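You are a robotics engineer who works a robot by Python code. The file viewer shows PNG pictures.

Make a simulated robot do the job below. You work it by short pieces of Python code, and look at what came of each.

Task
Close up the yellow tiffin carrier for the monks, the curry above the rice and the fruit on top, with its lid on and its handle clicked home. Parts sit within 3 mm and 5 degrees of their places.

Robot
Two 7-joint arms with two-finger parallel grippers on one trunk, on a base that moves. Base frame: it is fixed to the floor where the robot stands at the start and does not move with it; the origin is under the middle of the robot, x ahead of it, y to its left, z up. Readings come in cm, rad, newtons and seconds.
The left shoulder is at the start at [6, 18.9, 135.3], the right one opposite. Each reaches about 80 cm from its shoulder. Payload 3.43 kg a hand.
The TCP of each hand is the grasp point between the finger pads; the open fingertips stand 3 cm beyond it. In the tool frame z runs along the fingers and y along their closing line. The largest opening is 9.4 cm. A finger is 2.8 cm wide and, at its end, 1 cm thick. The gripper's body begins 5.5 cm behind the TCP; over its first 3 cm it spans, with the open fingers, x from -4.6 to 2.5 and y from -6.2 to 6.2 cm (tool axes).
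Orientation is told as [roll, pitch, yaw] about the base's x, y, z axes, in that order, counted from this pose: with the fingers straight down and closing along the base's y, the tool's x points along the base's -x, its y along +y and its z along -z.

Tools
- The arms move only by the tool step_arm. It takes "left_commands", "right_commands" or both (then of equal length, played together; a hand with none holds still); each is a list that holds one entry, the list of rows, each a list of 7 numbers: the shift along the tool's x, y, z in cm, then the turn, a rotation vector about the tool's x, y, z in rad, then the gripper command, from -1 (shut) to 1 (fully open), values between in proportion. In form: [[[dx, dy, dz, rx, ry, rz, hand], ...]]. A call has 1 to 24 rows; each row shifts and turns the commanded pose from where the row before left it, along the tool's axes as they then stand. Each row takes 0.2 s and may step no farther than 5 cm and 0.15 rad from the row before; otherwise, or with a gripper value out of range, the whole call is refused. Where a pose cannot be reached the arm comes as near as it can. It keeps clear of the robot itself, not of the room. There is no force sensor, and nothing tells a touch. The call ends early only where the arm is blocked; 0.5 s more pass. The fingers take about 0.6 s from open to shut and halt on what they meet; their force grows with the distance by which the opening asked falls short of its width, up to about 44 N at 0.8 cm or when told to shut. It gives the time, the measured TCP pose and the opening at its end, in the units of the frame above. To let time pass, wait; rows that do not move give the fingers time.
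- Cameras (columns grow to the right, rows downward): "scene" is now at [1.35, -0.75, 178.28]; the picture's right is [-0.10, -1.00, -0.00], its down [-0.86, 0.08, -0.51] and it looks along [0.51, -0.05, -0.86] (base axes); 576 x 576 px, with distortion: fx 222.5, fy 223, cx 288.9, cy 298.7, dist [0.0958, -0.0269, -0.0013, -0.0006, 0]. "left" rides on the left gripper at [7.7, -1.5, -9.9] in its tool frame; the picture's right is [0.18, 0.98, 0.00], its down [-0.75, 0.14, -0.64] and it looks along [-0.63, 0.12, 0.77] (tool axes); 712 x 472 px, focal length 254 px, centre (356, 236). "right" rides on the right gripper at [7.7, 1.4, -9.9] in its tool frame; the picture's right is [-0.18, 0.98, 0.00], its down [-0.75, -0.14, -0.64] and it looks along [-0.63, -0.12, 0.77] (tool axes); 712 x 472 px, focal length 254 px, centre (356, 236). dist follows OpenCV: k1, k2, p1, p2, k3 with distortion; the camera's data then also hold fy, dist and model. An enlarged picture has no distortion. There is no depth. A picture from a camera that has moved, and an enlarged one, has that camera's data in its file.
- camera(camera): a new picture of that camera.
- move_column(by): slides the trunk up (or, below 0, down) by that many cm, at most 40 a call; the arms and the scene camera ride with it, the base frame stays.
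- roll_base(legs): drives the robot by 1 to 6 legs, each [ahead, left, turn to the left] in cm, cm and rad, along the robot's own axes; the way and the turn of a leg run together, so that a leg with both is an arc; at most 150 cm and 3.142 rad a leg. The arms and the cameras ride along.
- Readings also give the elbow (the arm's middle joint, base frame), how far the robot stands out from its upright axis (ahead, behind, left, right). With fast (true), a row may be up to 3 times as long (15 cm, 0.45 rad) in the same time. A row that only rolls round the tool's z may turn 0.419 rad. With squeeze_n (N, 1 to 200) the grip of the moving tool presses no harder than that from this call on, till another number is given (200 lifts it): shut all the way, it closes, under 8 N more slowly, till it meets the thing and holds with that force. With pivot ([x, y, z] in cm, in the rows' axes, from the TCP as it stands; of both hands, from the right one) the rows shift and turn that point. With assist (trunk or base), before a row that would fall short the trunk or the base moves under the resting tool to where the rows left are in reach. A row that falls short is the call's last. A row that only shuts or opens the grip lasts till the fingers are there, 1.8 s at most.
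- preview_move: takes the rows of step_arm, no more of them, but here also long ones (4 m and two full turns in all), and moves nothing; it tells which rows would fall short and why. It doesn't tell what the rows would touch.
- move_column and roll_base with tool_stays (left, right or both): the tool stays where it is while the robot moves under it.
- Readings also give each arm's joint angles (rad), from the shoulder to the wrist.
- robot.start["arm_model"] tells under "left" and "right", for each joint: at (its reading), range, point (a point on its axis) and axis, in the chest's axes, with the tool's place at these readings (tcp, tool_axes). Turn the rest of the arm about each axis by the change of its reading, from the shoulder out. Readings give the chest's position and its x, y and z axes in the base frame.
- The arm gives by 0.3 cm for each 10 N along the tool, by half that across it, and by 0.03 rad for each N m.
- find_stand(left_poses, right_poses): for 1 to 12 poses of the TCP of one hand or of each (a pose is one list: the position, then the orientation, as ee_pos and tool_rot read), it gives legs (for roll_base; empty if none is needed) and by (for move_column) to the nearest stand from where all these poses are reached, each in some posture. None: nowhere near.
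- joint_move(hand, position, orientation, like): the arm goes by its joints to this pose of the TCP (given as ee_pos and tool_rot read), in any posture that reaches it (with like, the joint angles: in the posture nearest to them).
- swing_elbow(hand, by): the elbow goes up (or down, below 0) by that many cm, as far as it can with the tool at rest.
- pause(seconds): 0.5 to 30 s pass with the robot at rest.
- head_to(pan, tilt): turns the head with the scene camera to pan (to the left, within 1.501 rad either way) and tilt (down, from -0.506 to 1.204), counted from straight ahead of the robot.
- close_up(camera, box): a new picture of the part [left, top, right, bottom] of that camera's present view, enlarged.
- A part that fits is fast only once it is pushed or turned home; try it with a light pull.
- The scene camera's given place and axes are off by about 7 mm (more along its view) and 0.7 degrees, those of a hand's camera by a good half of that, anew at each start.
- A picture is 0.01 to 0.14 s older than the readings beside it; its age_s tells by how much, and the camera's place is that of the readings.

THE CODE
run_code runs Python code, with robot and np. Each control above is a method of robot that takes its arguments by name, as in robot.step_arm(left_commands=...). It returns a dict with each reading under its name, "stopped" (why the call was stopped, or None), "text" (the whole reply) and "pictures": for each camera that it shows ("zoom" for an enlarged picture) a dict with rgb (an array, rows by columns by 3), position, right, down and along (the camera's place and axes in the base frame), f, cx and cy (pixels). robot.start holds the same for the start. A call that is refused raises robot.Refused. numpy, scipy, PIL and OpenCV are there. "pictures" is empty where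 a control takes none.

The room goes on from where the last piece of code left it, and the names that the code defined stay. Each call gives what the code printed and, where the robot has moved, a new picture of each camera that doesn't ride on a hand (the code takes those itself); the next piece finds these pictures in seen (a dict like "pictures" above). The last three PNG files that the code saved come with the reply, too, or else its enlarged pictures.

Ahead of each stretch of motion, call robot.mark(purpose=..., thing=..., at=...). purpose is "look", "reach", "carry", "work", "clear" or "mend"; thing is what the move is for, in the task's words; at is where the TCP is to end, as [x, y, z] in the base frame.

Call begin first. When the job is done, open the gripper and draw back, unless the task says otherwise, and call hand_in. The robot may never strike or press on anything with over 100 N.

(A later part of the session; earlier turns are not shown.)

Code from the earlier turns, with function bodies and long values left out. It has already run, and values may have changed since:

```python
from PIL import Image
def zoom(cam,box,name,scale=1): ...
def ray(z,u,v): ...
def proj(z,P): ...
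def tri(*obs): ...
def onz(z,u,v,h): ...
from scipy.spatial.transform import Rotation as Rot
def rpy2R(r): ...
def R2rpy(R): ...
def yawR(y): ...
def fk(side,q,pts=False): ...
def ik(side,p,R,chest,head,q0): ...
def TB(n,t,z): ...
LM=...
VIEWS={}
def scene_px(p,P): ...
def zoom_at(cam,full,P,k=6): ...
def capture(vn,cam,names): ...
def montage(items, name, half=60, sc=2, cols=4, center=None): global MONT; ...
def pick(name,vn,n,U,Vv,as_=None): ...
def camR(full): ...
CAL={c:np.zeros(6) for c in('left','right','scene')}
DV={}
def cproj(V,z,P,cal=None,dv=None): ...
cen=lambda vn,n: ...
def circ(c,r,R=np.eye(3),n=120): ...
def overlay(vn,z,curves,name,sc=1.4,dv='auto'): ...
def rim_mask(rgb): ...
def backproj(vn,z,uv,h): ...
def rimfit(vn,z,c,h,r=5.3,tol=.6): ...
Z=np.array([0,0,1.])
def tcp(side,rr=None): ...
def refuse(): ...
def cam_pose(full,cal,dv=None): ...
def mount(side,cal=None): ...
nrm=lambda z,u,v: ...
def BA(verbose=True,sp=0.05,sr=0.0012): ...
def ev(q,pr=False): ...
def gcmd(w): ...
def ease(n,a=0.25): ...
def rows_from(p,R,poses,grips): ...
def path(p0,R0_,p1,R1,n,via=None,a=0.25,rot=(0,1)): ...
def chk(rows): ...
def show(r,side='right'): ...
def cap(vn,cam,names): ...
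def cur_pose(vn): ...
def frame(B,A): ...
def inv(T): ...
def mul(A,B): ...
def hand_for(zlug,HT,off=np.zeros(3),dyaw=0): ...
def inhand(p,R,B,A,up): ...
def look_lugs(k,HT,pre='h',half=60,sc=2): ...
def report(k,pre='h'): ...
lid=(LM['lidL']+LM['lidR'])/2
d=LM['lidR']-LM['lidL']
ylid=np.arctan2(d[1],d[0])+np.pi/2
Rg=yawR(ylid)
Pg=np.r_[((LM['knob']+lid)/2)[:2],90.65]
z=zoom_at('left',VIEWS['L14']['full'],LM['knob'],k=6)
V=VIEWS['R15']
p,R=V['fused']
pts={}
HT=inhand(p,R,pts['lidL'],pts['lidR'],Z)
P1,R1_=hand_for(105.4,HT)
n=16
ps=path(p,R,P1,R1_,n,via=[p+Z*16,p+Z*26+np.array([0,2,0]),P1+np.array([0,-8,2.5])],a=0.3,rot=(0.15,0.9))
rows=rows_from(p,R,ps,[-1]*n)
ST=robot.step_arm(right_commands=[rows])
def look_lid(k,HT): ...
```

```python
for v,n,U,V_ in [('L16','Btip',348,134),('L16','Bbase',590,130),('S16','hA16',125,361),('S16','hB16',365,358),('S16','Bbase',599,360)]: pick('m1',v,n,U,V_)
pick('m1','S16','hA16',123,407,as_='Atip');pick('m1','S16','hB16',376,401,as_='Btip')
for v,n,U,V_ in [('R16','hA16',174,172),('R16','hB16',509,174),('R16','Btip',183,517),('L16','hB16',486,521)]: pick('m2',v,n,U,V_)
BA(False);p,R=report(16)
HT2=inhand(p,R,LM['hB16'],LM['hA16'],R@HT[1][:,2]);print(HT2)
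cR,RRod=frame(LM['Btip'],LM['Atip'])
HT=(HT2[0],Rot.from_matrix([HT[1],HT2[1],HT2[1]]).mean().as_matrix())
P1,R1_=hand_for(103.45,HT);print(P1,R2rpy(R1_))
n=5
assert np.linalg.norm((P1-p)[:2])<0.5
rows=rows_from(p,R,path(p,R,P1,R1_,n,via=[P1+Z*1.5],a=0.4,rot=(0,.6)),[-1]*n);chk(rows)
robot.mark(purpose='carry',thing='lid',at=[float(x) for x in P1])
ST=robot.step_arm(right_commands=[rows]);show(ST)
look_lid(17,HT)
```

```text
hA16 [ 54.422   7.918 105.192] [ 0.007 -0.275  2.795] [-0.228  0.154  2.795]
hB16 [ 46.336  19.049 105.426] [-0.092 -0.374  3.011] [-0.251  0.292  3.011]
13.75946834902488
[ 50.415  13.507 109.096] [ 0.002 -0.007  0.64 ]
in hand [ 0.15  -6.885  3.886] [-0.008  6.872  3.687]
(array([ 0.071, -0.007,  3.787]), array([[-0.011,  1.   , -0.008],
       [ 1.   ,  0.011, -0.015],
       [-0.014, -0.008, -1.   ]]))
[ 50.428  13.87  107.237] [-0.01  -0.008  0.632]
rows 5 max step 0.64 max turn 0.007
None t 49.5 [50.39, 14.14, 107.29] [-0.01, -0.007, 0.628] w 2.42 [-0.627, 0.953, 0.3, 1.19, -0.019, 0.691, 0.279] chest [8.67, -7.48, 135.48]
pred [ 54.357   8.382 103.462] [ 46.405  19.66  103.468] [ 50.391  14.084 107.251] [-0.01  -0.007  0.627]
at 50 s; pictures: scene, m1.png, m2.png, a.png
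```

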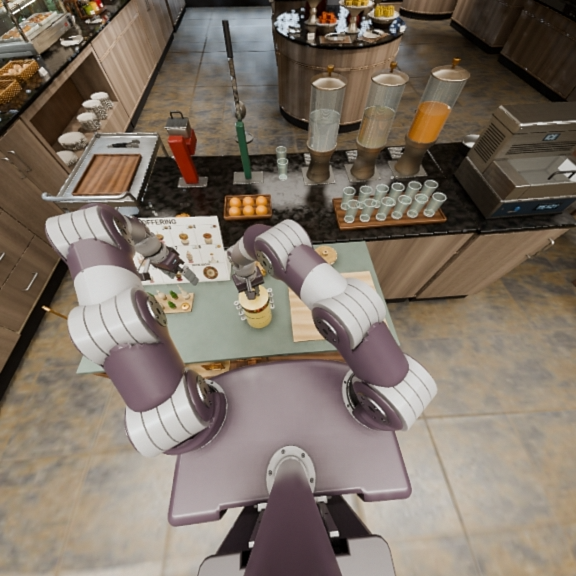

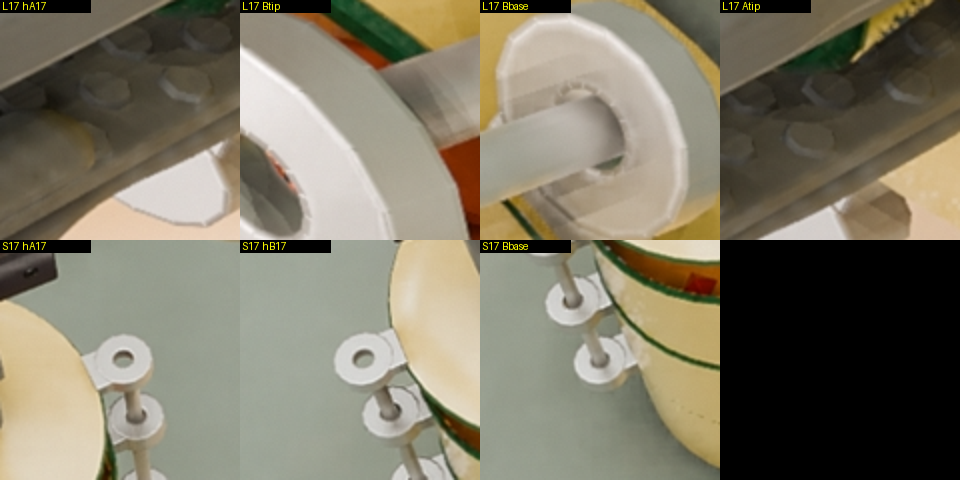

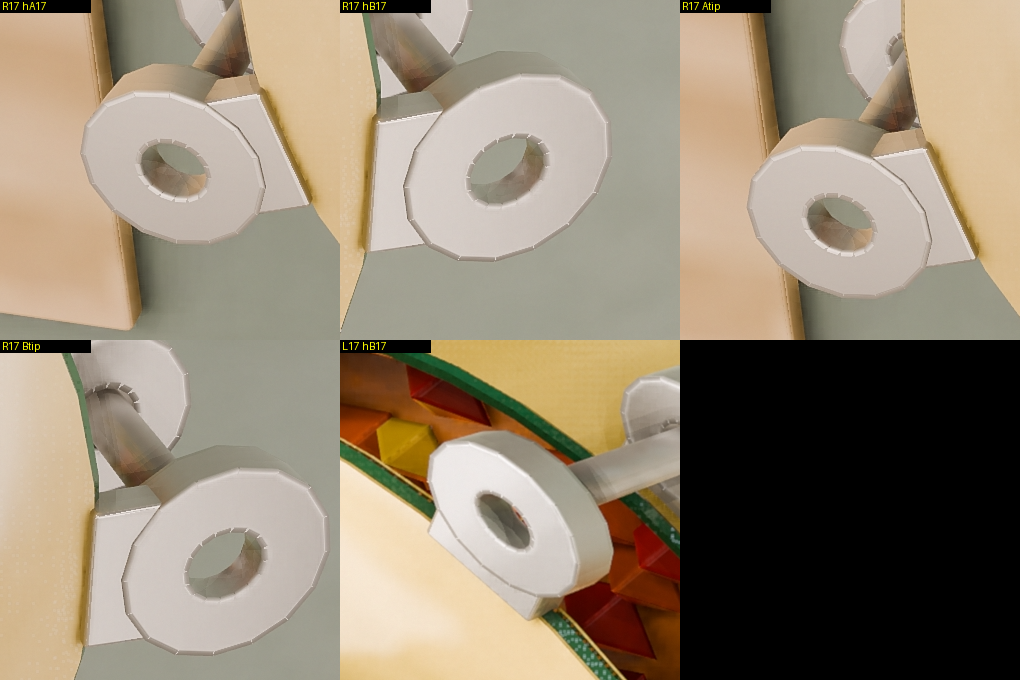

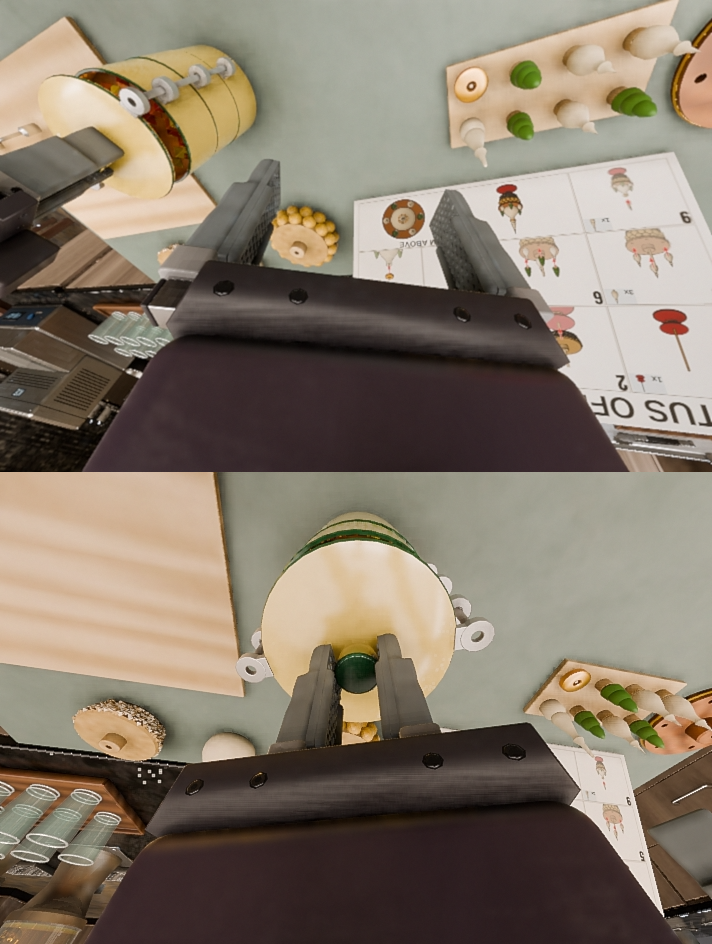

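```python
for v,n,U,V_ in [('L17','Bbase',591,130),('S17','hA17',123,359),('S17','hB17',363,358),('S17','Bbase',599,360)]: pick('m1',v,n,U,V_)
pick('m1','S17','hA17',135,416,as_='hA13');pick('m1','S17','hB17',389,411,as_='hB13')
for v,n,U,V_ in [('R17','hA17',173,169),('R17','hB17',508,170),('L17','hB17',504,521)]: pick('m2',v,n,U,V_)
BA(False);p,R=report(17)
print(LM['Atip'],LM['Btip'],LM['hA13'],LM['hB13'])
V=VIEWS['R17']
for nm,b in(('hA17','Atip'),('hB17','Btip')):
    overlay('R17',V['z'][nm],[(np.array([LM[b]+Z*h for h in np.linspace(-2.5,1.1,19)]),'red'),(circ(LM[nm],.35,n=20),'blue')],'o'+nm,sc=1.2)
```

```text
hA17 [ 54.417   8.326 103.39 ] [0.022 0.125 0.966] [ 0.089 -0.09   0.966]
hB17 [ 46.436  19.582 103.464] [0.033 0.152 1.021] [ 0.105 -0.115  1.021]
13.798284795439166
[ 50.425  14.034 107.23 ] [-0.01  -0.007  0.627]
in hand [ 0.143 -6.924  3.911] [-0.002  6.872  3.694]
[ 54.395   8.201 102.424] [ 46.404  19.43  102.443] [54.362  8.135 99.916] [46.396 19.414 99.903]
at 50 s; pictures: ohA17.png, ohB17.png
```

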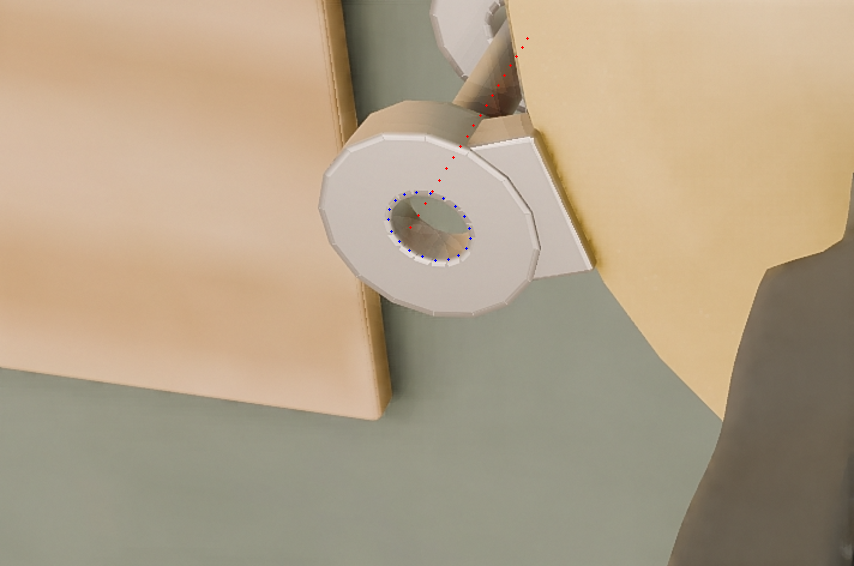

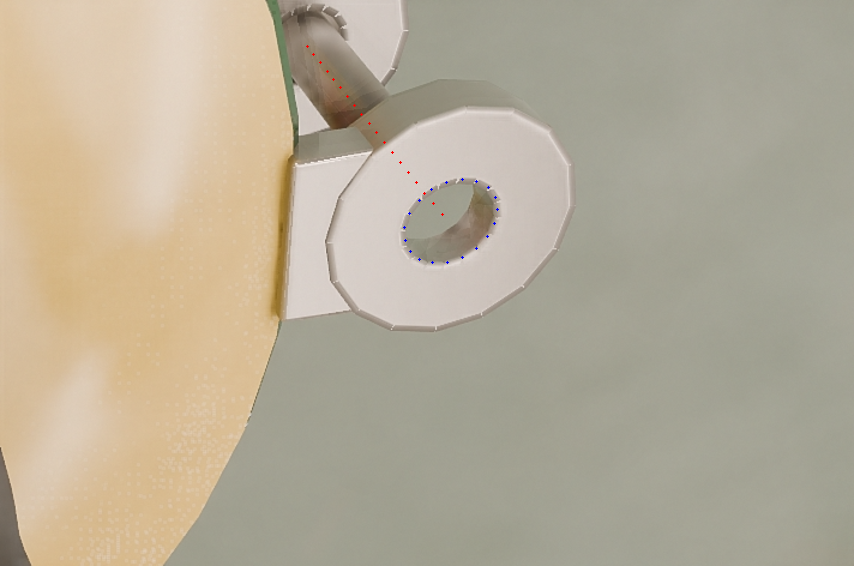

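```python
cR,RRod=frame(LM['Btip'],LM['Atip'])
off=(cR-(LM['hA17']+LM['hB17'])/2)*0.8;off[2]=0
P1=p+off;P1[2]=p[2]-(103.43-100.72);print(off,P1)
n=8
Rn=Rot.from_rotvec(RRod[:,1]*0.003).as_matrix()@R
rows=rows_from(p,R,path(p,R,P1,Rn,n,via=[P1+Z*2.6,P1+Z*2.4],a=0.3),[-1]*n);chk(rows)
robot.mark(purpose='carry',thing='lid',at=[float(x) for x in P1])
ST=robot.step_arm(right_commands=[rows]);show(ST)
look_lid(18,HT)
z=zoom_at('left',VIEWS['L18']['full'],np.r_[cR[:2],97]+np.array([0,3,0]),k=3.2);Image.fromarray(z['rgb']).resize((1068,708),Image.BICUBIC).save('a.png')
```

```text
[-0.022 -0.111  0.   ] [ 50.403  13.923 104.52 ]
rows 8 max step 0.48 max turn 0.001
None t 51.3 [50.54, 13.95, 104.51] [-0.01, -0.008, 0.63] w 2.42 [-0.623, 1.014, 0.309, 1.154, -0.019, 0.66, 0.276] chest [8.65, -7.51, 135.49]
pred [ 54.478   8.277 100.799] [ 46.505  19.54  100.81 ] [ 50.503  13.97  104.592] [-0.01  -0.007  0.629]
at 51 s; pictures: scene, m1.png, m2.png, a.png
```

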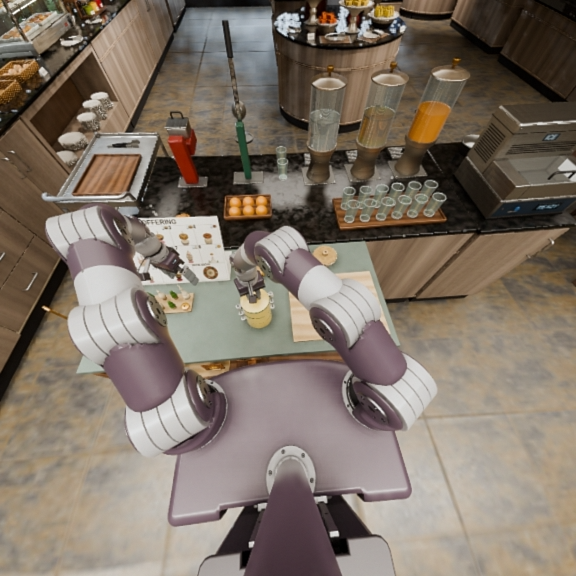

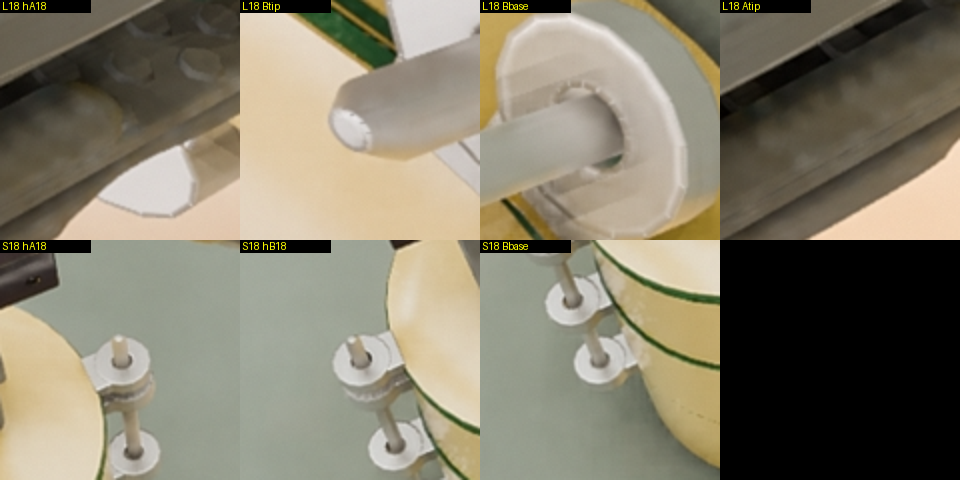

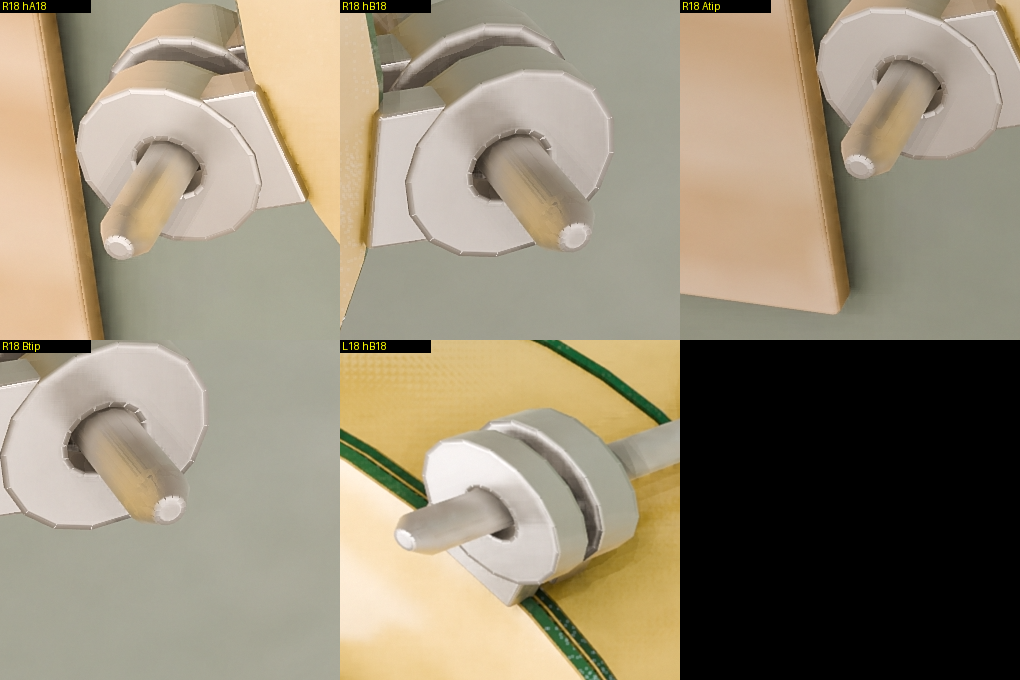

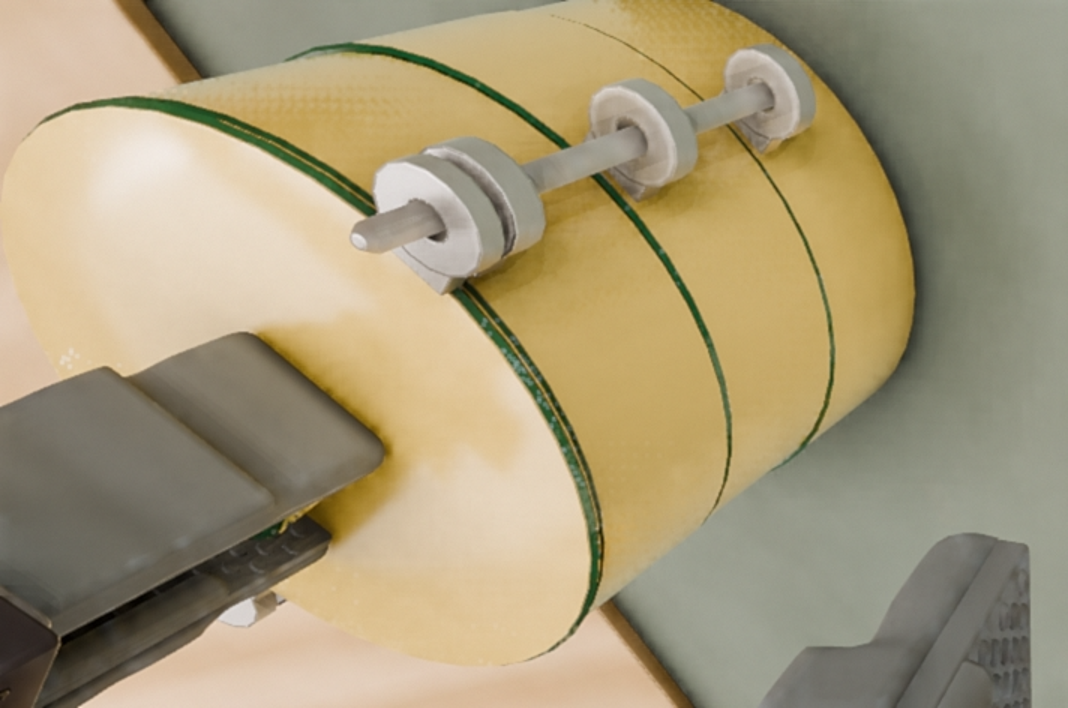

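```python
for v,n,U,V_ in [('L18','Bbase',591,128),('L18','Btip',350,131),('S18','hA18',122,360),('S18','hB18',361,359),('S18','Bbase',599,360)]: pick('m1',v,n,U,V_)
for v,n,U,V_ in [('R18','hA18',168,167),('R18','hB18',510,165),('L18','hB18',490,513),('R18','Atip',859,166),('R18','Btip',170,509)]: pick('m2',v,n,U,V_)
BA(False);p,R=report(18)
rows=rows_from(p,R,[(p-Z*h,R) for h in(0.1,0.22,0.32)],[-1]*3)
robot.mark(purpose='work',thing='lid',at=[float(x) for x in p-Z*.3])
ST=robot.step_arm(right_commands=[rows]);show(ST)
LM['hB19']=LM['hB18'].copy();LM['hA19']=LM['hA18'].copy()
cap('R19','right',['hA19','hB19']);cap('L19','left',['hB19','Bbase'])
print(VIEWS['R19']['fused'][0],VIEWS['R18']['fused'][0])
montage([('R19','hA19'),('R19','hB19'),('L19','hB19'),('R18','hA18'),('R18','hB18'),('L18','hB18')],'m2',center=cen,half=170,sc=1,cols=3)
sL,sR=LM['sockL'],LM['sockR'];hc,hR=frame(sL,sR);print(sL,sR,hc)
def hcurves(h=3.6,r=0.9,L=3.6):
    Ry=np.array([hR[:,1],Z,hR[:,0]]).T
    return [(circ(hc+Z*h+hR[:,0]*s*L,r,Ry,30),'cyan') for s in(1,-1)]+[(circ(s+Z*dz,0.95,n=30),c) for s in(sL,sR) for dz,c in((0,'red'),(-1.95,'blue'))]+[(np.array([hc+Z*h+hR[:,0]*t for t in np.linspace(-7,7,29)]),'lime')]
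overlay('R14',VIEWS['R14']['z']['sockL'],hcurves(),'a');overlay('R1',VIEWS['R1']['z']['sockL'],hcurves(),'b')
```

```text
hA18 [ 54.468   8.207 100.849] [ 0.077 -0.008 -1.566] [-0.051 -0.058 -1.566]
hB18 [ 46.448  19.451 100.92 ] [ 0.045  0.005 -1.514] [-0.022 -0.04  -1.514]
13.811381840105101
[ 50.5    13.939 104.662] [-0.01  -0.007  0.629]
in hand [ 0.193 -6.931  3.881] [0.056 6.878 3.672]
None t 52.1 [50.54, 13.96, 104.51] [-0.01, -0.008, 0.63] w 2.42 [-0.623, 1.019, 0.305, 1.147, -0.019, 0.661, 0.276] chest [8.49, -7.64, 135.6]
[ 50.498  13.972 104.582] [ 50.505  13.97  104.589]
[ 55.706 -24.727  87.88 ] [ 59.336 -38.043  87.881] [ 57.521 -31.385  87.881]
at 52 s; pictures: scene, m2.png, a.png, b.png
```

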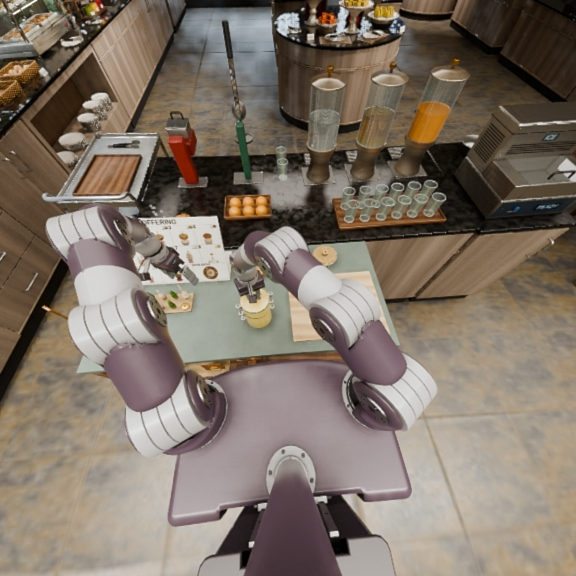

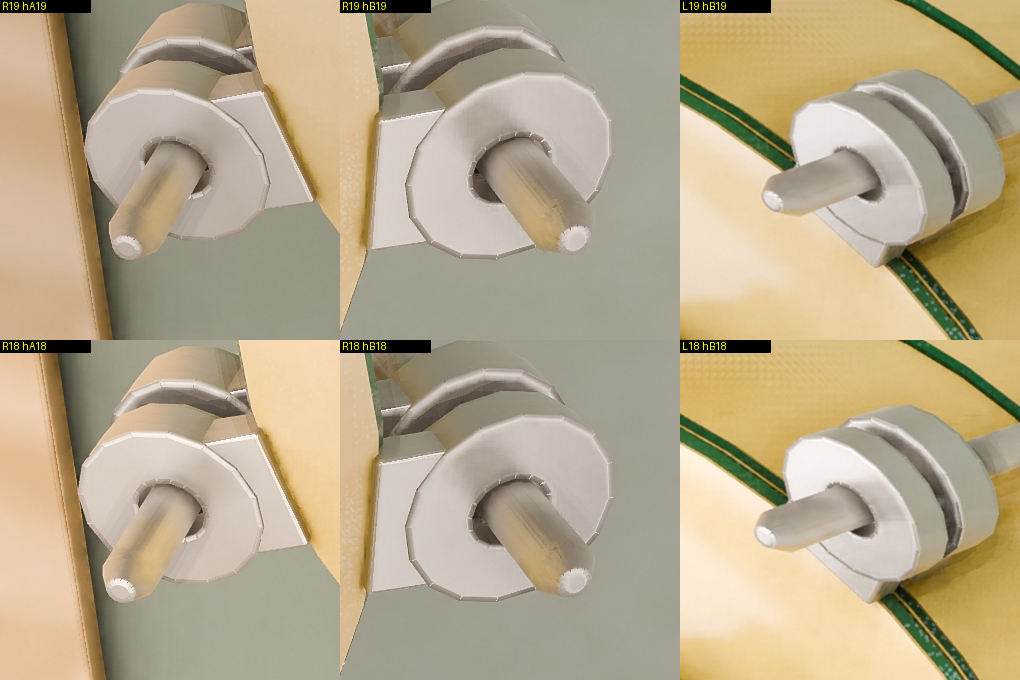

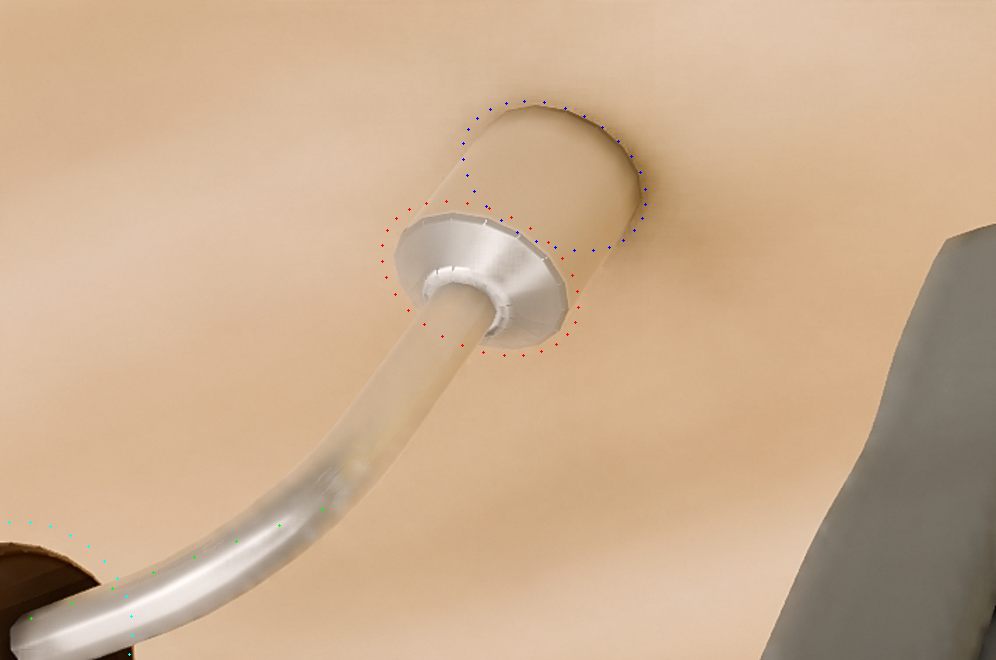

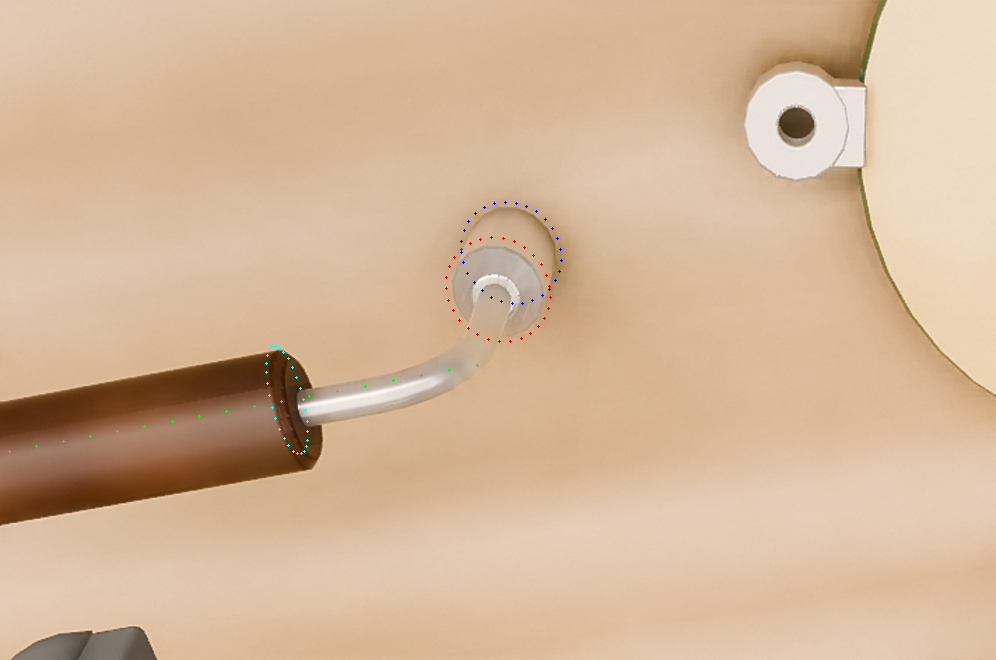

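```python
p,R=VIEWS['R19']['fused'];g=gcmd(4.2)
robot.mark(purpose='clear',thing='lid',at=[float(x) for x in p+Z*3.3])
rows=rows_from(p,R,[(p+Z*h,R) for h in(0.15,0.3,0.7,1.6,2.7,3.7)],[gcmd(3.0),g,g,g,g,g])
rows=[[0,0,0,0,0,0,gcmd(3.0)]]+rows
ST=robot.step_arm(right_commands=[rows]);show(ST)
p,R=tcp('right')
d=sR-sL;yh=np.arctan2(d[1],d[0]);Rg=yawR(yh)
Pg=hc+Z*(4.1+1.2);Ppre=Pg+Z*5;print(Pg,yh)
n=19
ps=path(p,R,Ppre,Rg,n,via=[p+Z*3+np.array([0,-8,0]),Ppre+Z*10+np.array([-2,6,0])],a=0.28)
rows=rows_from(p,R,ps,[g]*n);chk(rows)
for P,_ in ps[:7]: print(P,np.linalg.norm((P-LM['Atip'])[:2]).round(1))
robot.mark(purpose='reach',thing='handle',at=[float(x) for x in Ppre])
ST=robot.step_arm(right_commands=[rows]);show(ST)
V=cap('R20','right',['sockL','sockR'])
z=zoom_at('right',V['full'],hc+Z*2,k=1.7);V['zc']=z
overlay('R20',z,hcurves(4.1,1.0,3.75),'b',sc=1.5)
cap('L20','left',['Atip','Btip','Bbase','hB19']);cap('S20','scene',['Atip','Btip','Bbase'])
montage([(v,n) for v in('L20','S20') for n in VIEWS[v]['z']],'m1',center=cen)
montage([('R20',n) for n in V['z']],'m2',center=cen,half=170,sc=1,cols=2)
```

```text
None t 54.2 [50.5, 14.05, 107.85] [-0.016, -0.006, 0.628] w 4.23 [-0.628, 0.935, 0.302, 1.197, -0.026, 0.702, 0.288] chest [8.68, -7.45, 135.5]
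[ 57.521 -31.385  93.181] -1.3046609370402633
rows 19 max step 3.56 max turn 0.141
[ 50.502  13.735 107.961] 6.8
[ 50.533  12.769 108.236] 6.0
[ 50.633  11.13  108.558] 4.8
[ 50.833   8.812 108.831] 3.6
[ 51.151   5.82  108.991] 4.0
[ 51.582   2.284 108.987] 6.6
[ 52.052  -1.243 108.821] 9.7
None t 58.9 [57.57, -31.39, 98.28] [0.001, 0.003, -1.298] w 4.23 [0.452, 0.881, 0.571, 1.428, 0.021, 0.26, 1.093] chest [8.72, -7.86, 135.51]
at 59 s; pictures: scene, b.png, m1.png, m2.png
```

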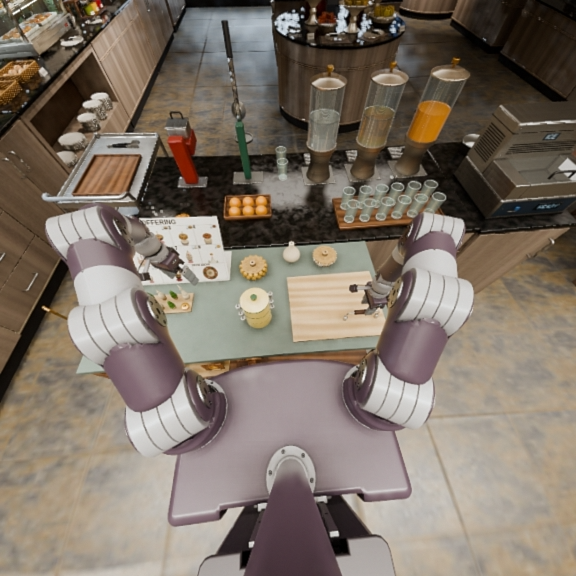

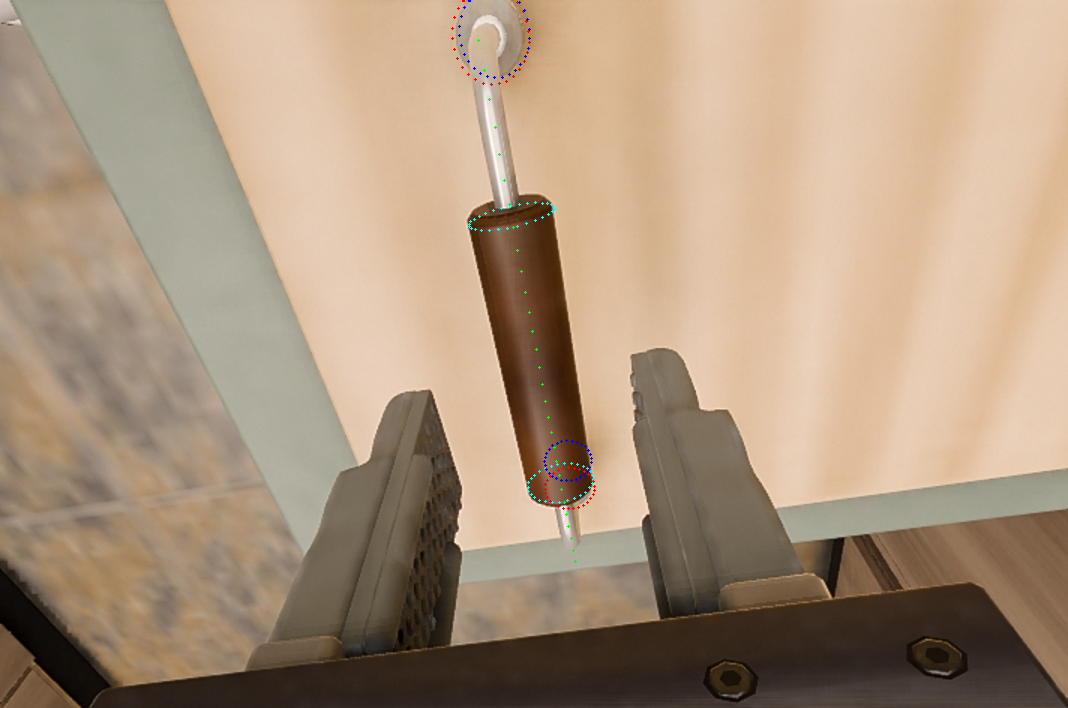

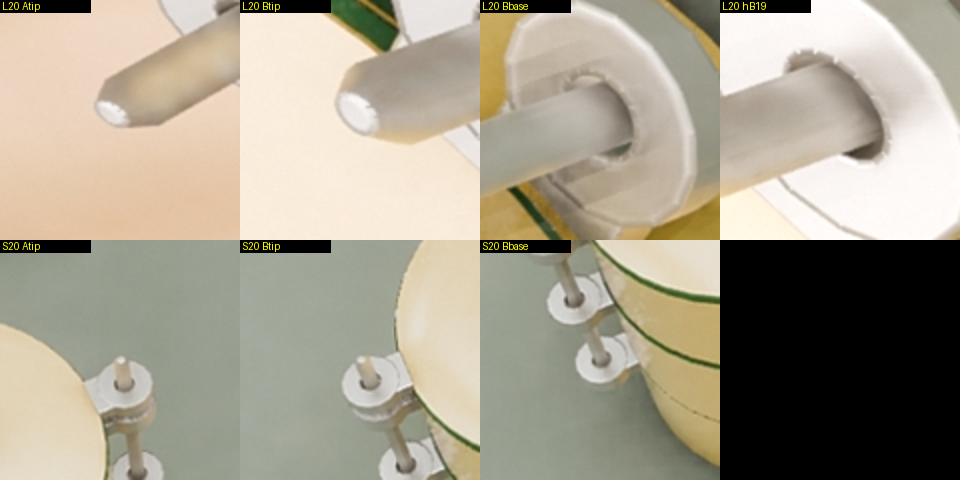

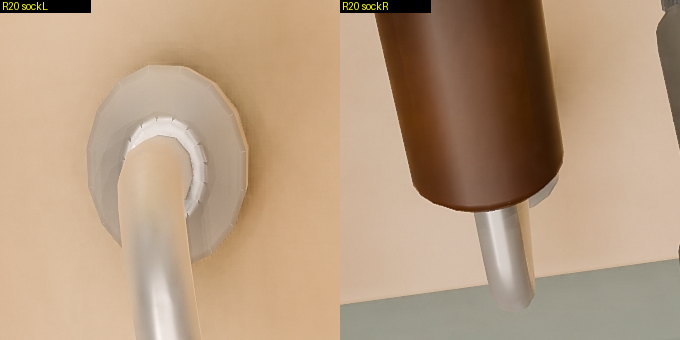

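```python
for v,n,U,V_ in [('L20','Atip',112,113),('L20','Btip',357,114),('L20','Bbase',601,118),('S20','Atip',120,360),('S20','Btip',362,360),('S20','Bbase',600,359)]: pick('m1',v,n,U,V_)
pick('m2','R20','sockL',167,167)
BA(False)
sL,sR=LM['sockL'],LM['sockR'];hc,hR=frame(sL,sR);d=sR-sL;yh=np.arctan2(d[1],d[0]);Rg=yawR(yh)
Pg=hc+Z*(4.1+1.1);print(Pg,yh)
p,R=cur_pose('R20');print(p,R2rpy(R))
n=6
rows=rows_from(p,R,path(p,R,Pg,Rg,n,via=[Pg+Z*3],a=0.4,rot=(0,.6)),np.linspace(gcmd(4.2),gcmd(3.4),n))
rows+=[[0,0,0,0,0,0,gcmd(3.4)],[0,0,0,0,0,0,gcmd(2.6)],[0,0,0,0,0,0,gcmd(2.0)],[0,0,0,0,0,0,-1]]
robot.mark(purpose='reach',thing='handle',at=[float(x) for x in Pg])
ST=robot.step_arm(right_commands=[rows]);show(ST)
V=cap('R21','right',['sockL','sockR']);print(V['fused'][0],R2rpy(V['fused'][1]))
z=zoom_at('right',V['full'],hc+Z*2+hR[:,0]*2,k=1.6);V['zc']=z
overlay('R21',z,hcurves(4.1,1.0,3.75),'b',sc=1.5)
montage([('R21',n) for n in V['z']],'m2',center=cen,half=170,sc=1,cols=2)
```

```text
[ 57.514 -31.378  93.087] -1.3046223456958121
[ 57.564 -31.38   98.263] [ 0.001  0.003 -1.299]
None t 61.5 [57.62, -31.38, 92.94] [-0.001, -0.003, -1.306] w 2.05 [0.449, 1.049, 0.569, 1.304, -0.01, 0.216, 1.134] chest [8.72, -7.86, 135.51]
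[ 57.546 -31.354  92.933] [ 0.    -0.003 -1.306]
at 62 s; pictures: scene, b.png, m2.png
```

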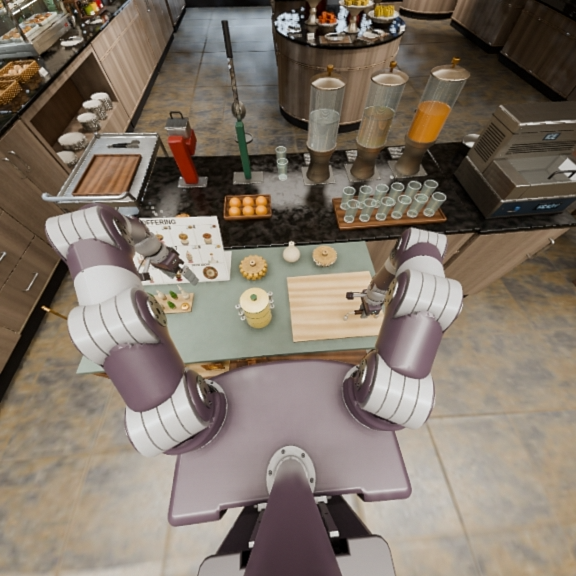

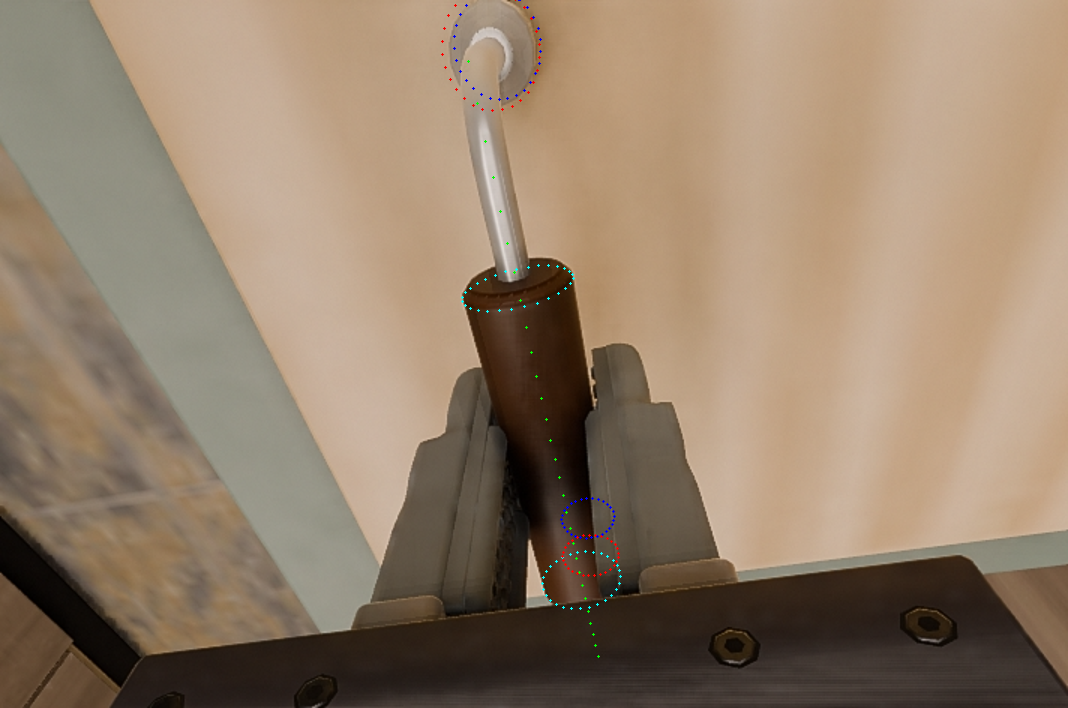

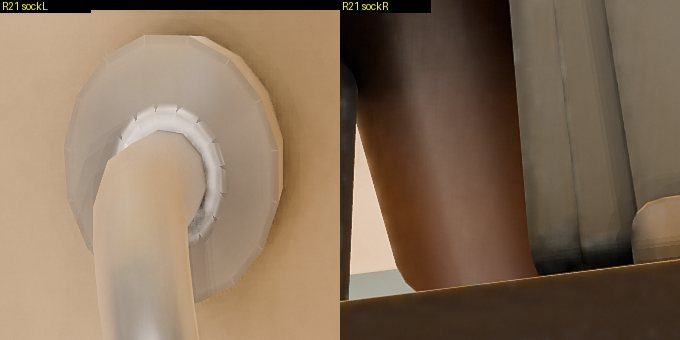

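```python
p,R=VIEWS['R21']['fused']
HT=inhand(p,R,sL,sR,Z);print(HT)
cR,RRod=frame(LM['Btip'],LM['Atip'])
P1,R1_=hand_for(106.4,HT);print(P1,R2rpy(R1_))
n=22
ps=path(p,R,P1,R1_,n,via=[p+Z*16,p+Z*24+np.array([-1,8,0]),P1+np.array([1,-12,4])],a=0.3,rot=(0.15,0.9))
for (P,Q) in ps:
    T=mul((P,Q),HT);b=T[0]+T[1][:,0]*6.9;print(b,'sock B dist to rod A',np.linalg.norm((b-LM['Atip'])[:2]).round(1),'bottom',(b[2]-2.05).round(1))
rows=rows_from(p,R,ps,[-1]*n);chk(rows)
pv=robot.preview_move(right_commands=[rows])['text'];print(pv)
assert 'every row is in reach' in pv
for (P,Q) in ps[:-1]:
    T=mul((P,Q),HT);b=T[0]+T[1][:,0]*6.9
    assert np.linalg.norm((b-cR)[:2])>12 or b[2]-2.05>104.2
robot.mark(purpose='carry',thing='handle',at=[float(x) for x in P1])
ST=robot.step_arm(right_commands=[rows]);show(ST)
def look_h(k,HT):
    V=cap('R%d'%k,'right',[])
    T=mul(V['fused'],HT);a,b='sockA%d'%k,'sockB%d'%k
    LM[b]=T[0]+T[1][:,0]*6.9;LM[a]=T[0]-T[1][:,0]*6.9;print('pred',LM[a],LM[b],V['fused'][0],R2rpy(V['fused'][1]))
    cap('R%d'%k,'right',[b]);cap('L%d'%k,'left',[a,b,'Btip','Bbase','Atip']);cap('S%d'%k,'scene',[a,b,'Bbase'])
    montage([('L%d'%k,x) for x in('Atip','Btip','Bbase')]+[('S%d'%k,x) for x in(a,b,'Bbase')],'m1',center=cen,cols=3)
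    montage([('R%d'%k,b),('L%d'%k,a),('L%d'%k,b)],'m2',center=cen,half=180,sc=1,cols=3)
    z=zoom_at('left',VIEWS['L%d'%k]['full'],np.r_[cR[:2],104.5],k=3.2);Image.fromarray(z['rgb']).resize((1068,708),Image.BICUBIC).save('a.png')
look_h(22,HT)
```

```text
(array([ 0.001, -0.038,  5.046]), array([[ 1.   , -0.001, -0.003],
       [-0.001, -1.   ,  0.   ],
       [-0.003, -0.   , -1.   ]]))
[ 50.418  13.863 111.446] [ 0.    -0.003 -0.954]
[ 55.699 -24.72   88.174] sock B dist to rod A 33.0 bottom 86.1
[ 55.697 -24.704  89.037] sock B dist to rod A 32.9 bottom 87.0
[ 55.688 -24.634  90.474] sock B dist to rod A 32.9 bottom 88.4
[ 55.66  -24.428  92.476] sock B dist to rod A 32.7 bottom 90.4
[ 55.588 -23.937  95.016] sock B dist to rod A 32.2 bottom 93.0
[ 55.349 -22.938  98.003] sock B dist to rod A 31.2 bottom 96.0
[ 54.847 -21.104 101.202] sock B dist to rod A 29.3 bottom 99.2
[ 54.209 -18.529 103.879] sock B dist to rod A 26.7 bottom 101.8
[ 53.472 -15.439 105.896] sock B dist to rod A 23.7 bottom 103.8
[ 52.679 -12.053 107.32 ] sock B dist to rod A 20.3 bottom 105.3
[ 51.86   -8.518 108.266] sock B dist to rod A 16.9 bottom 106.2
[ 51.032  -4.911 108.84 ] sock B dist to rod A 13.5 bottom 106.8
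[ 50.208  -1.276 109.115] sock B dist to rod A 10.4 bottom 107.1
[ 49.398   2.366 109.143] sock B dist to rod A 7.7 bottom 107.1
[ 48.61    6.001 108.954] sock B dist to rod A 6.2 bottom 106.9
[ 47.867   9.565 108.573] sock B dist to rod A 6.7 bottom 106.5
[ 47.272  12.563 108.098] sock B dist to rod A 8.3 bottom 106.0
[ 46.876  15.038 107.598] sock B dist to rod A 10.1 bottom 105.5
[ 46.643  16.982 107.13 ] sock B dist to rod A 11.7 bottom 105.1
[ 46.498  18.36  106.744] sock B dist to rod A 12.9 bottom 104.7
[ 46.421  19.181 106.489] sock B dist to rod A 13.6 bottom 104.4
[ 46.398  19.453 106.4  ] sock B dist to rod A 13.8 bottom 104.4
rows 22 max step 3.8 max turn 0.03
every row is in reach
None t 66.9 [50.45, 13.68, 111.52] [0.001, -0.003, -0.955] w 2.05 [-0.618, 0.84, 0.321, 1.216, -0.007, 0.763, 1.845] chest [8.56, -7.54, 135.57]
pred [ 54.446   8.015 106.526] [ 46.468  19.275 106.511] [ 50.47   13.679 111.565] [ 0.002 -0.004 -0.956]
at 67 s; pictures: scene, m1.png, m2.png, a.png
```

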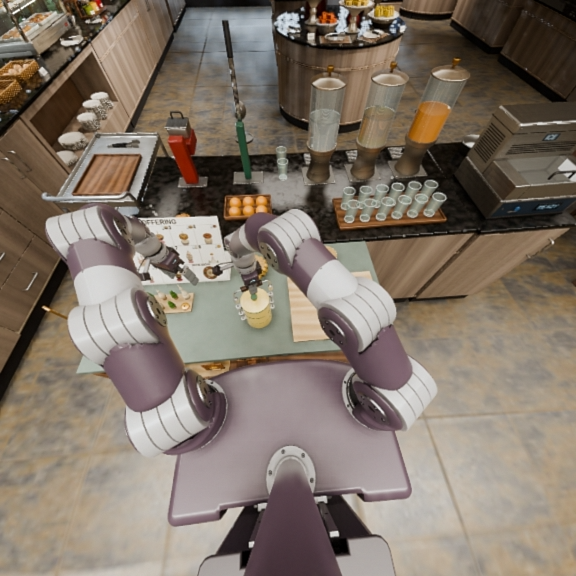

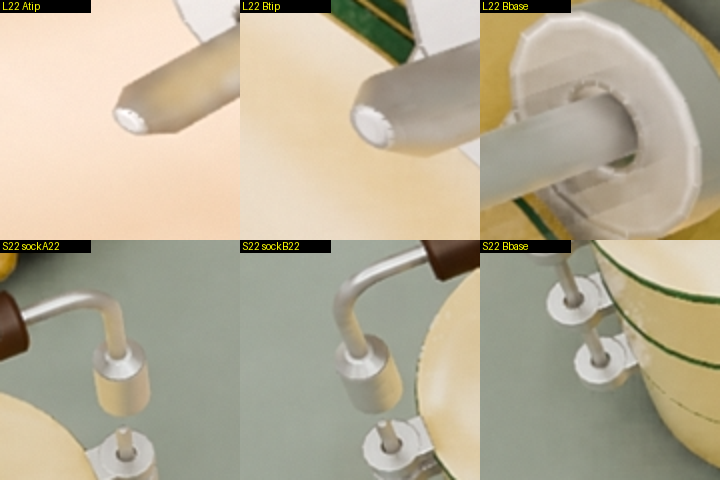

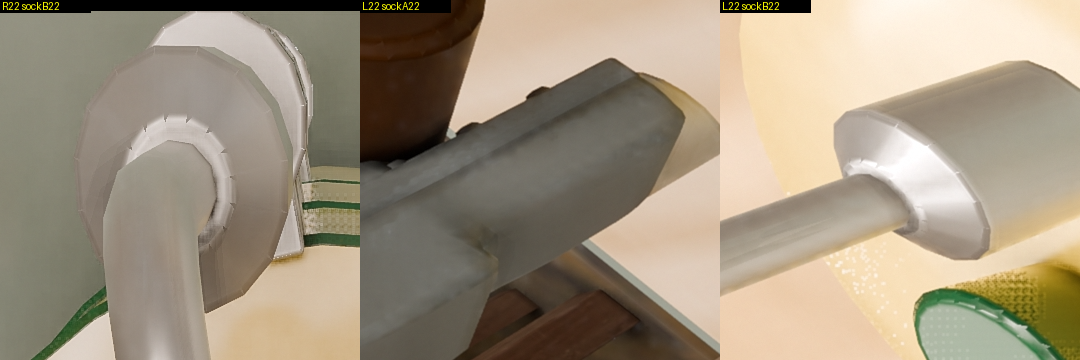

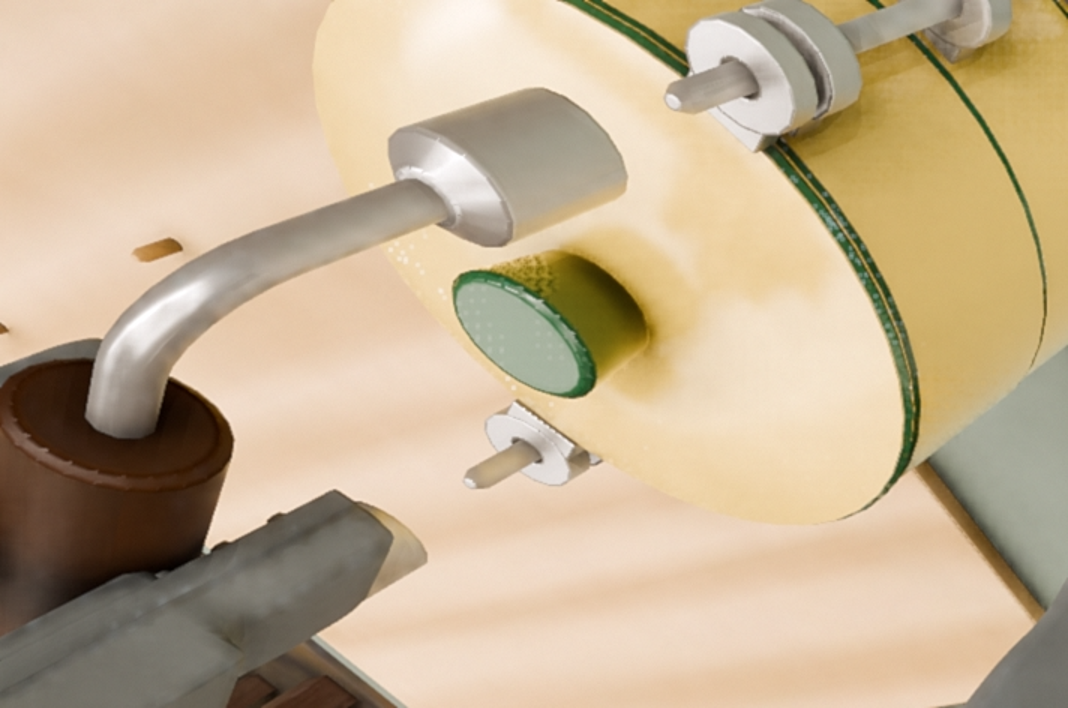

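```python
for v,n,U,V_ in [('L22','Atip',130,120),('L22','Btip',373,127),('L22','Bbase',605,123),('S22','sockA22',121,360),('S22','sockB22',362,357),('S22','Bbase',600,360)]: pick('m1',v,n,U,V_)
pick('m1','S22','sockA22',123,430,as_='Atip');pick('m1','S22','sockB22',384,423,as_='Btip')
pick('m2','R22','sockB22',186,181);pick('m2','L22','sockB22',912,184)
z1=zoom_at('left',VIEWS['L22']['full'],sL-Z*1.5,k=6);z2=zoom_at('scene',VIEWS['S22']['full'],hc-Z*1.5,k=6)
print(cproj(VIEWS['L22'],z1,sL-Z*2),cproj(VIEWS['L22'],z1,sR-Z*2))
Image.fromarray(z1['rgb']).save('a.png');Image.fromarray(z2['rgb']).save('b.png')
BA(False)
def sockA_est(k):
    # socket A from the scene ray, at the height and distance that the handle gives
    V=VIEWS['S%d'%k];pc,Rc=cam_pose(V['full'],CAL['scene'],DV['S%d'%k]);d=Rc@np.r_[V['obs']['sockA%d'%k],1]
    p,R=cur_pose('R%d'%k);T=mul((p,R),HT);B=LM['sockB%d'%k]
    h=B[2]-13.8*T[1][2,0];A=pc+d*(h-pc[2])/d[2];LM['sockA%d'%k]=A
sockA_est(22);p,R=report(22,'sock')
```

```text
[207.668 250.043] [-11.496 353.333]
sockA22 [ 54.493   8.008 106.5  ] [ 0.106 -0.206  4.084] [-0.229  0.032  4.084]
sockB22 [ 46.499  19.291 106.486] [ 0.092 -0.151  4.054] [-0.176  0.013  4.054]
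13.827824111482002
[ 50.461  13.681 111.564] [ 0.001 -0.004 -0.956]
in hand [-6.939  0.011  5.093] [ 6.889 -0.006  5.05 ]
at 67 s; pictures: a.png, b.png
```

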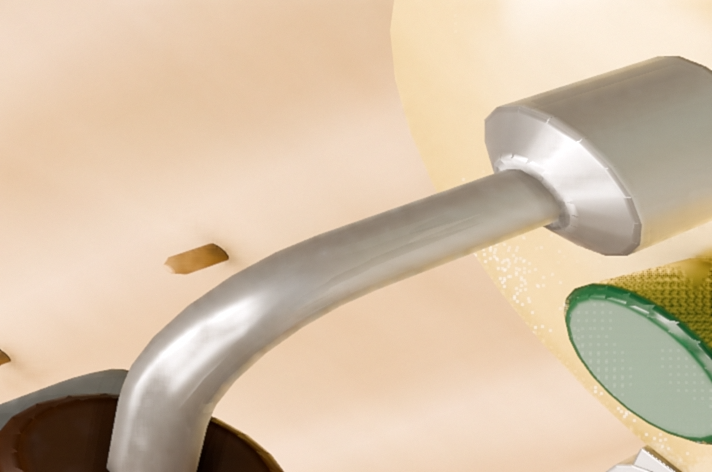

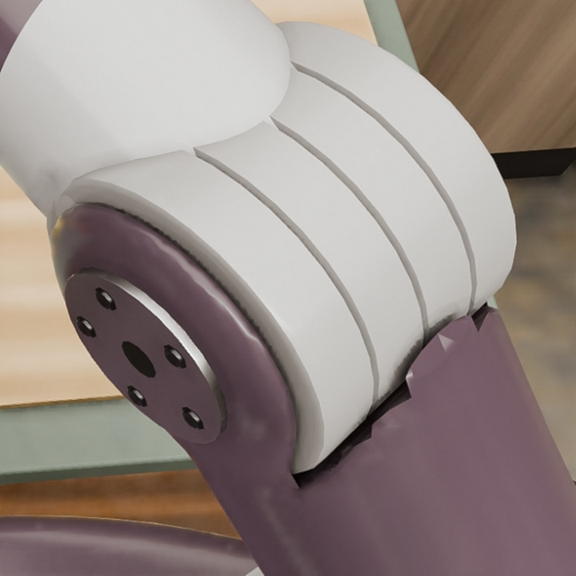

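```python
cR,RRod=frame(LM['Btip'],LM['Atip'])
off=(cR-(LM['sockA22']+LM['sockB22'])/2)*0.65;off[2]=0
P1=p+off-Z*1.65;print(off,P1)
n=4
rows=rows_from(p,R,path(p,R,P1,R,n,via=[P1+Z*1.2],a=0.4),[-1]*n);chk(rows)
robot.mark(purpose='carry',thing='handle',at=[float(x) for x in P1])
ST=robot.step_arm(right_commands=[rows]);show(ST)
look_h(23,HT)
```

```text
[-0.064  0.116  0.   ] [ 50.397  13.797 109.914]
rows 4 max step 0.62 max turn 0.0
None t 68.0 [50.49, 13.87, 109.99] [0.001, -0.005, -0.955] w 2.05 [-0.621, 0.874, 0.328, 1.197, -0.007, 0.742, 1.848] chest [8.56, -7.53, 135.57]
pred [ 54.465   8.178 104.911] [ 46.485  19.437 104.881] [ 50.492  13.85  109.942] [-0.    -0.005 -0.955]
at 68 s; pictures: scene, m1.png, m2.png, a.png
```

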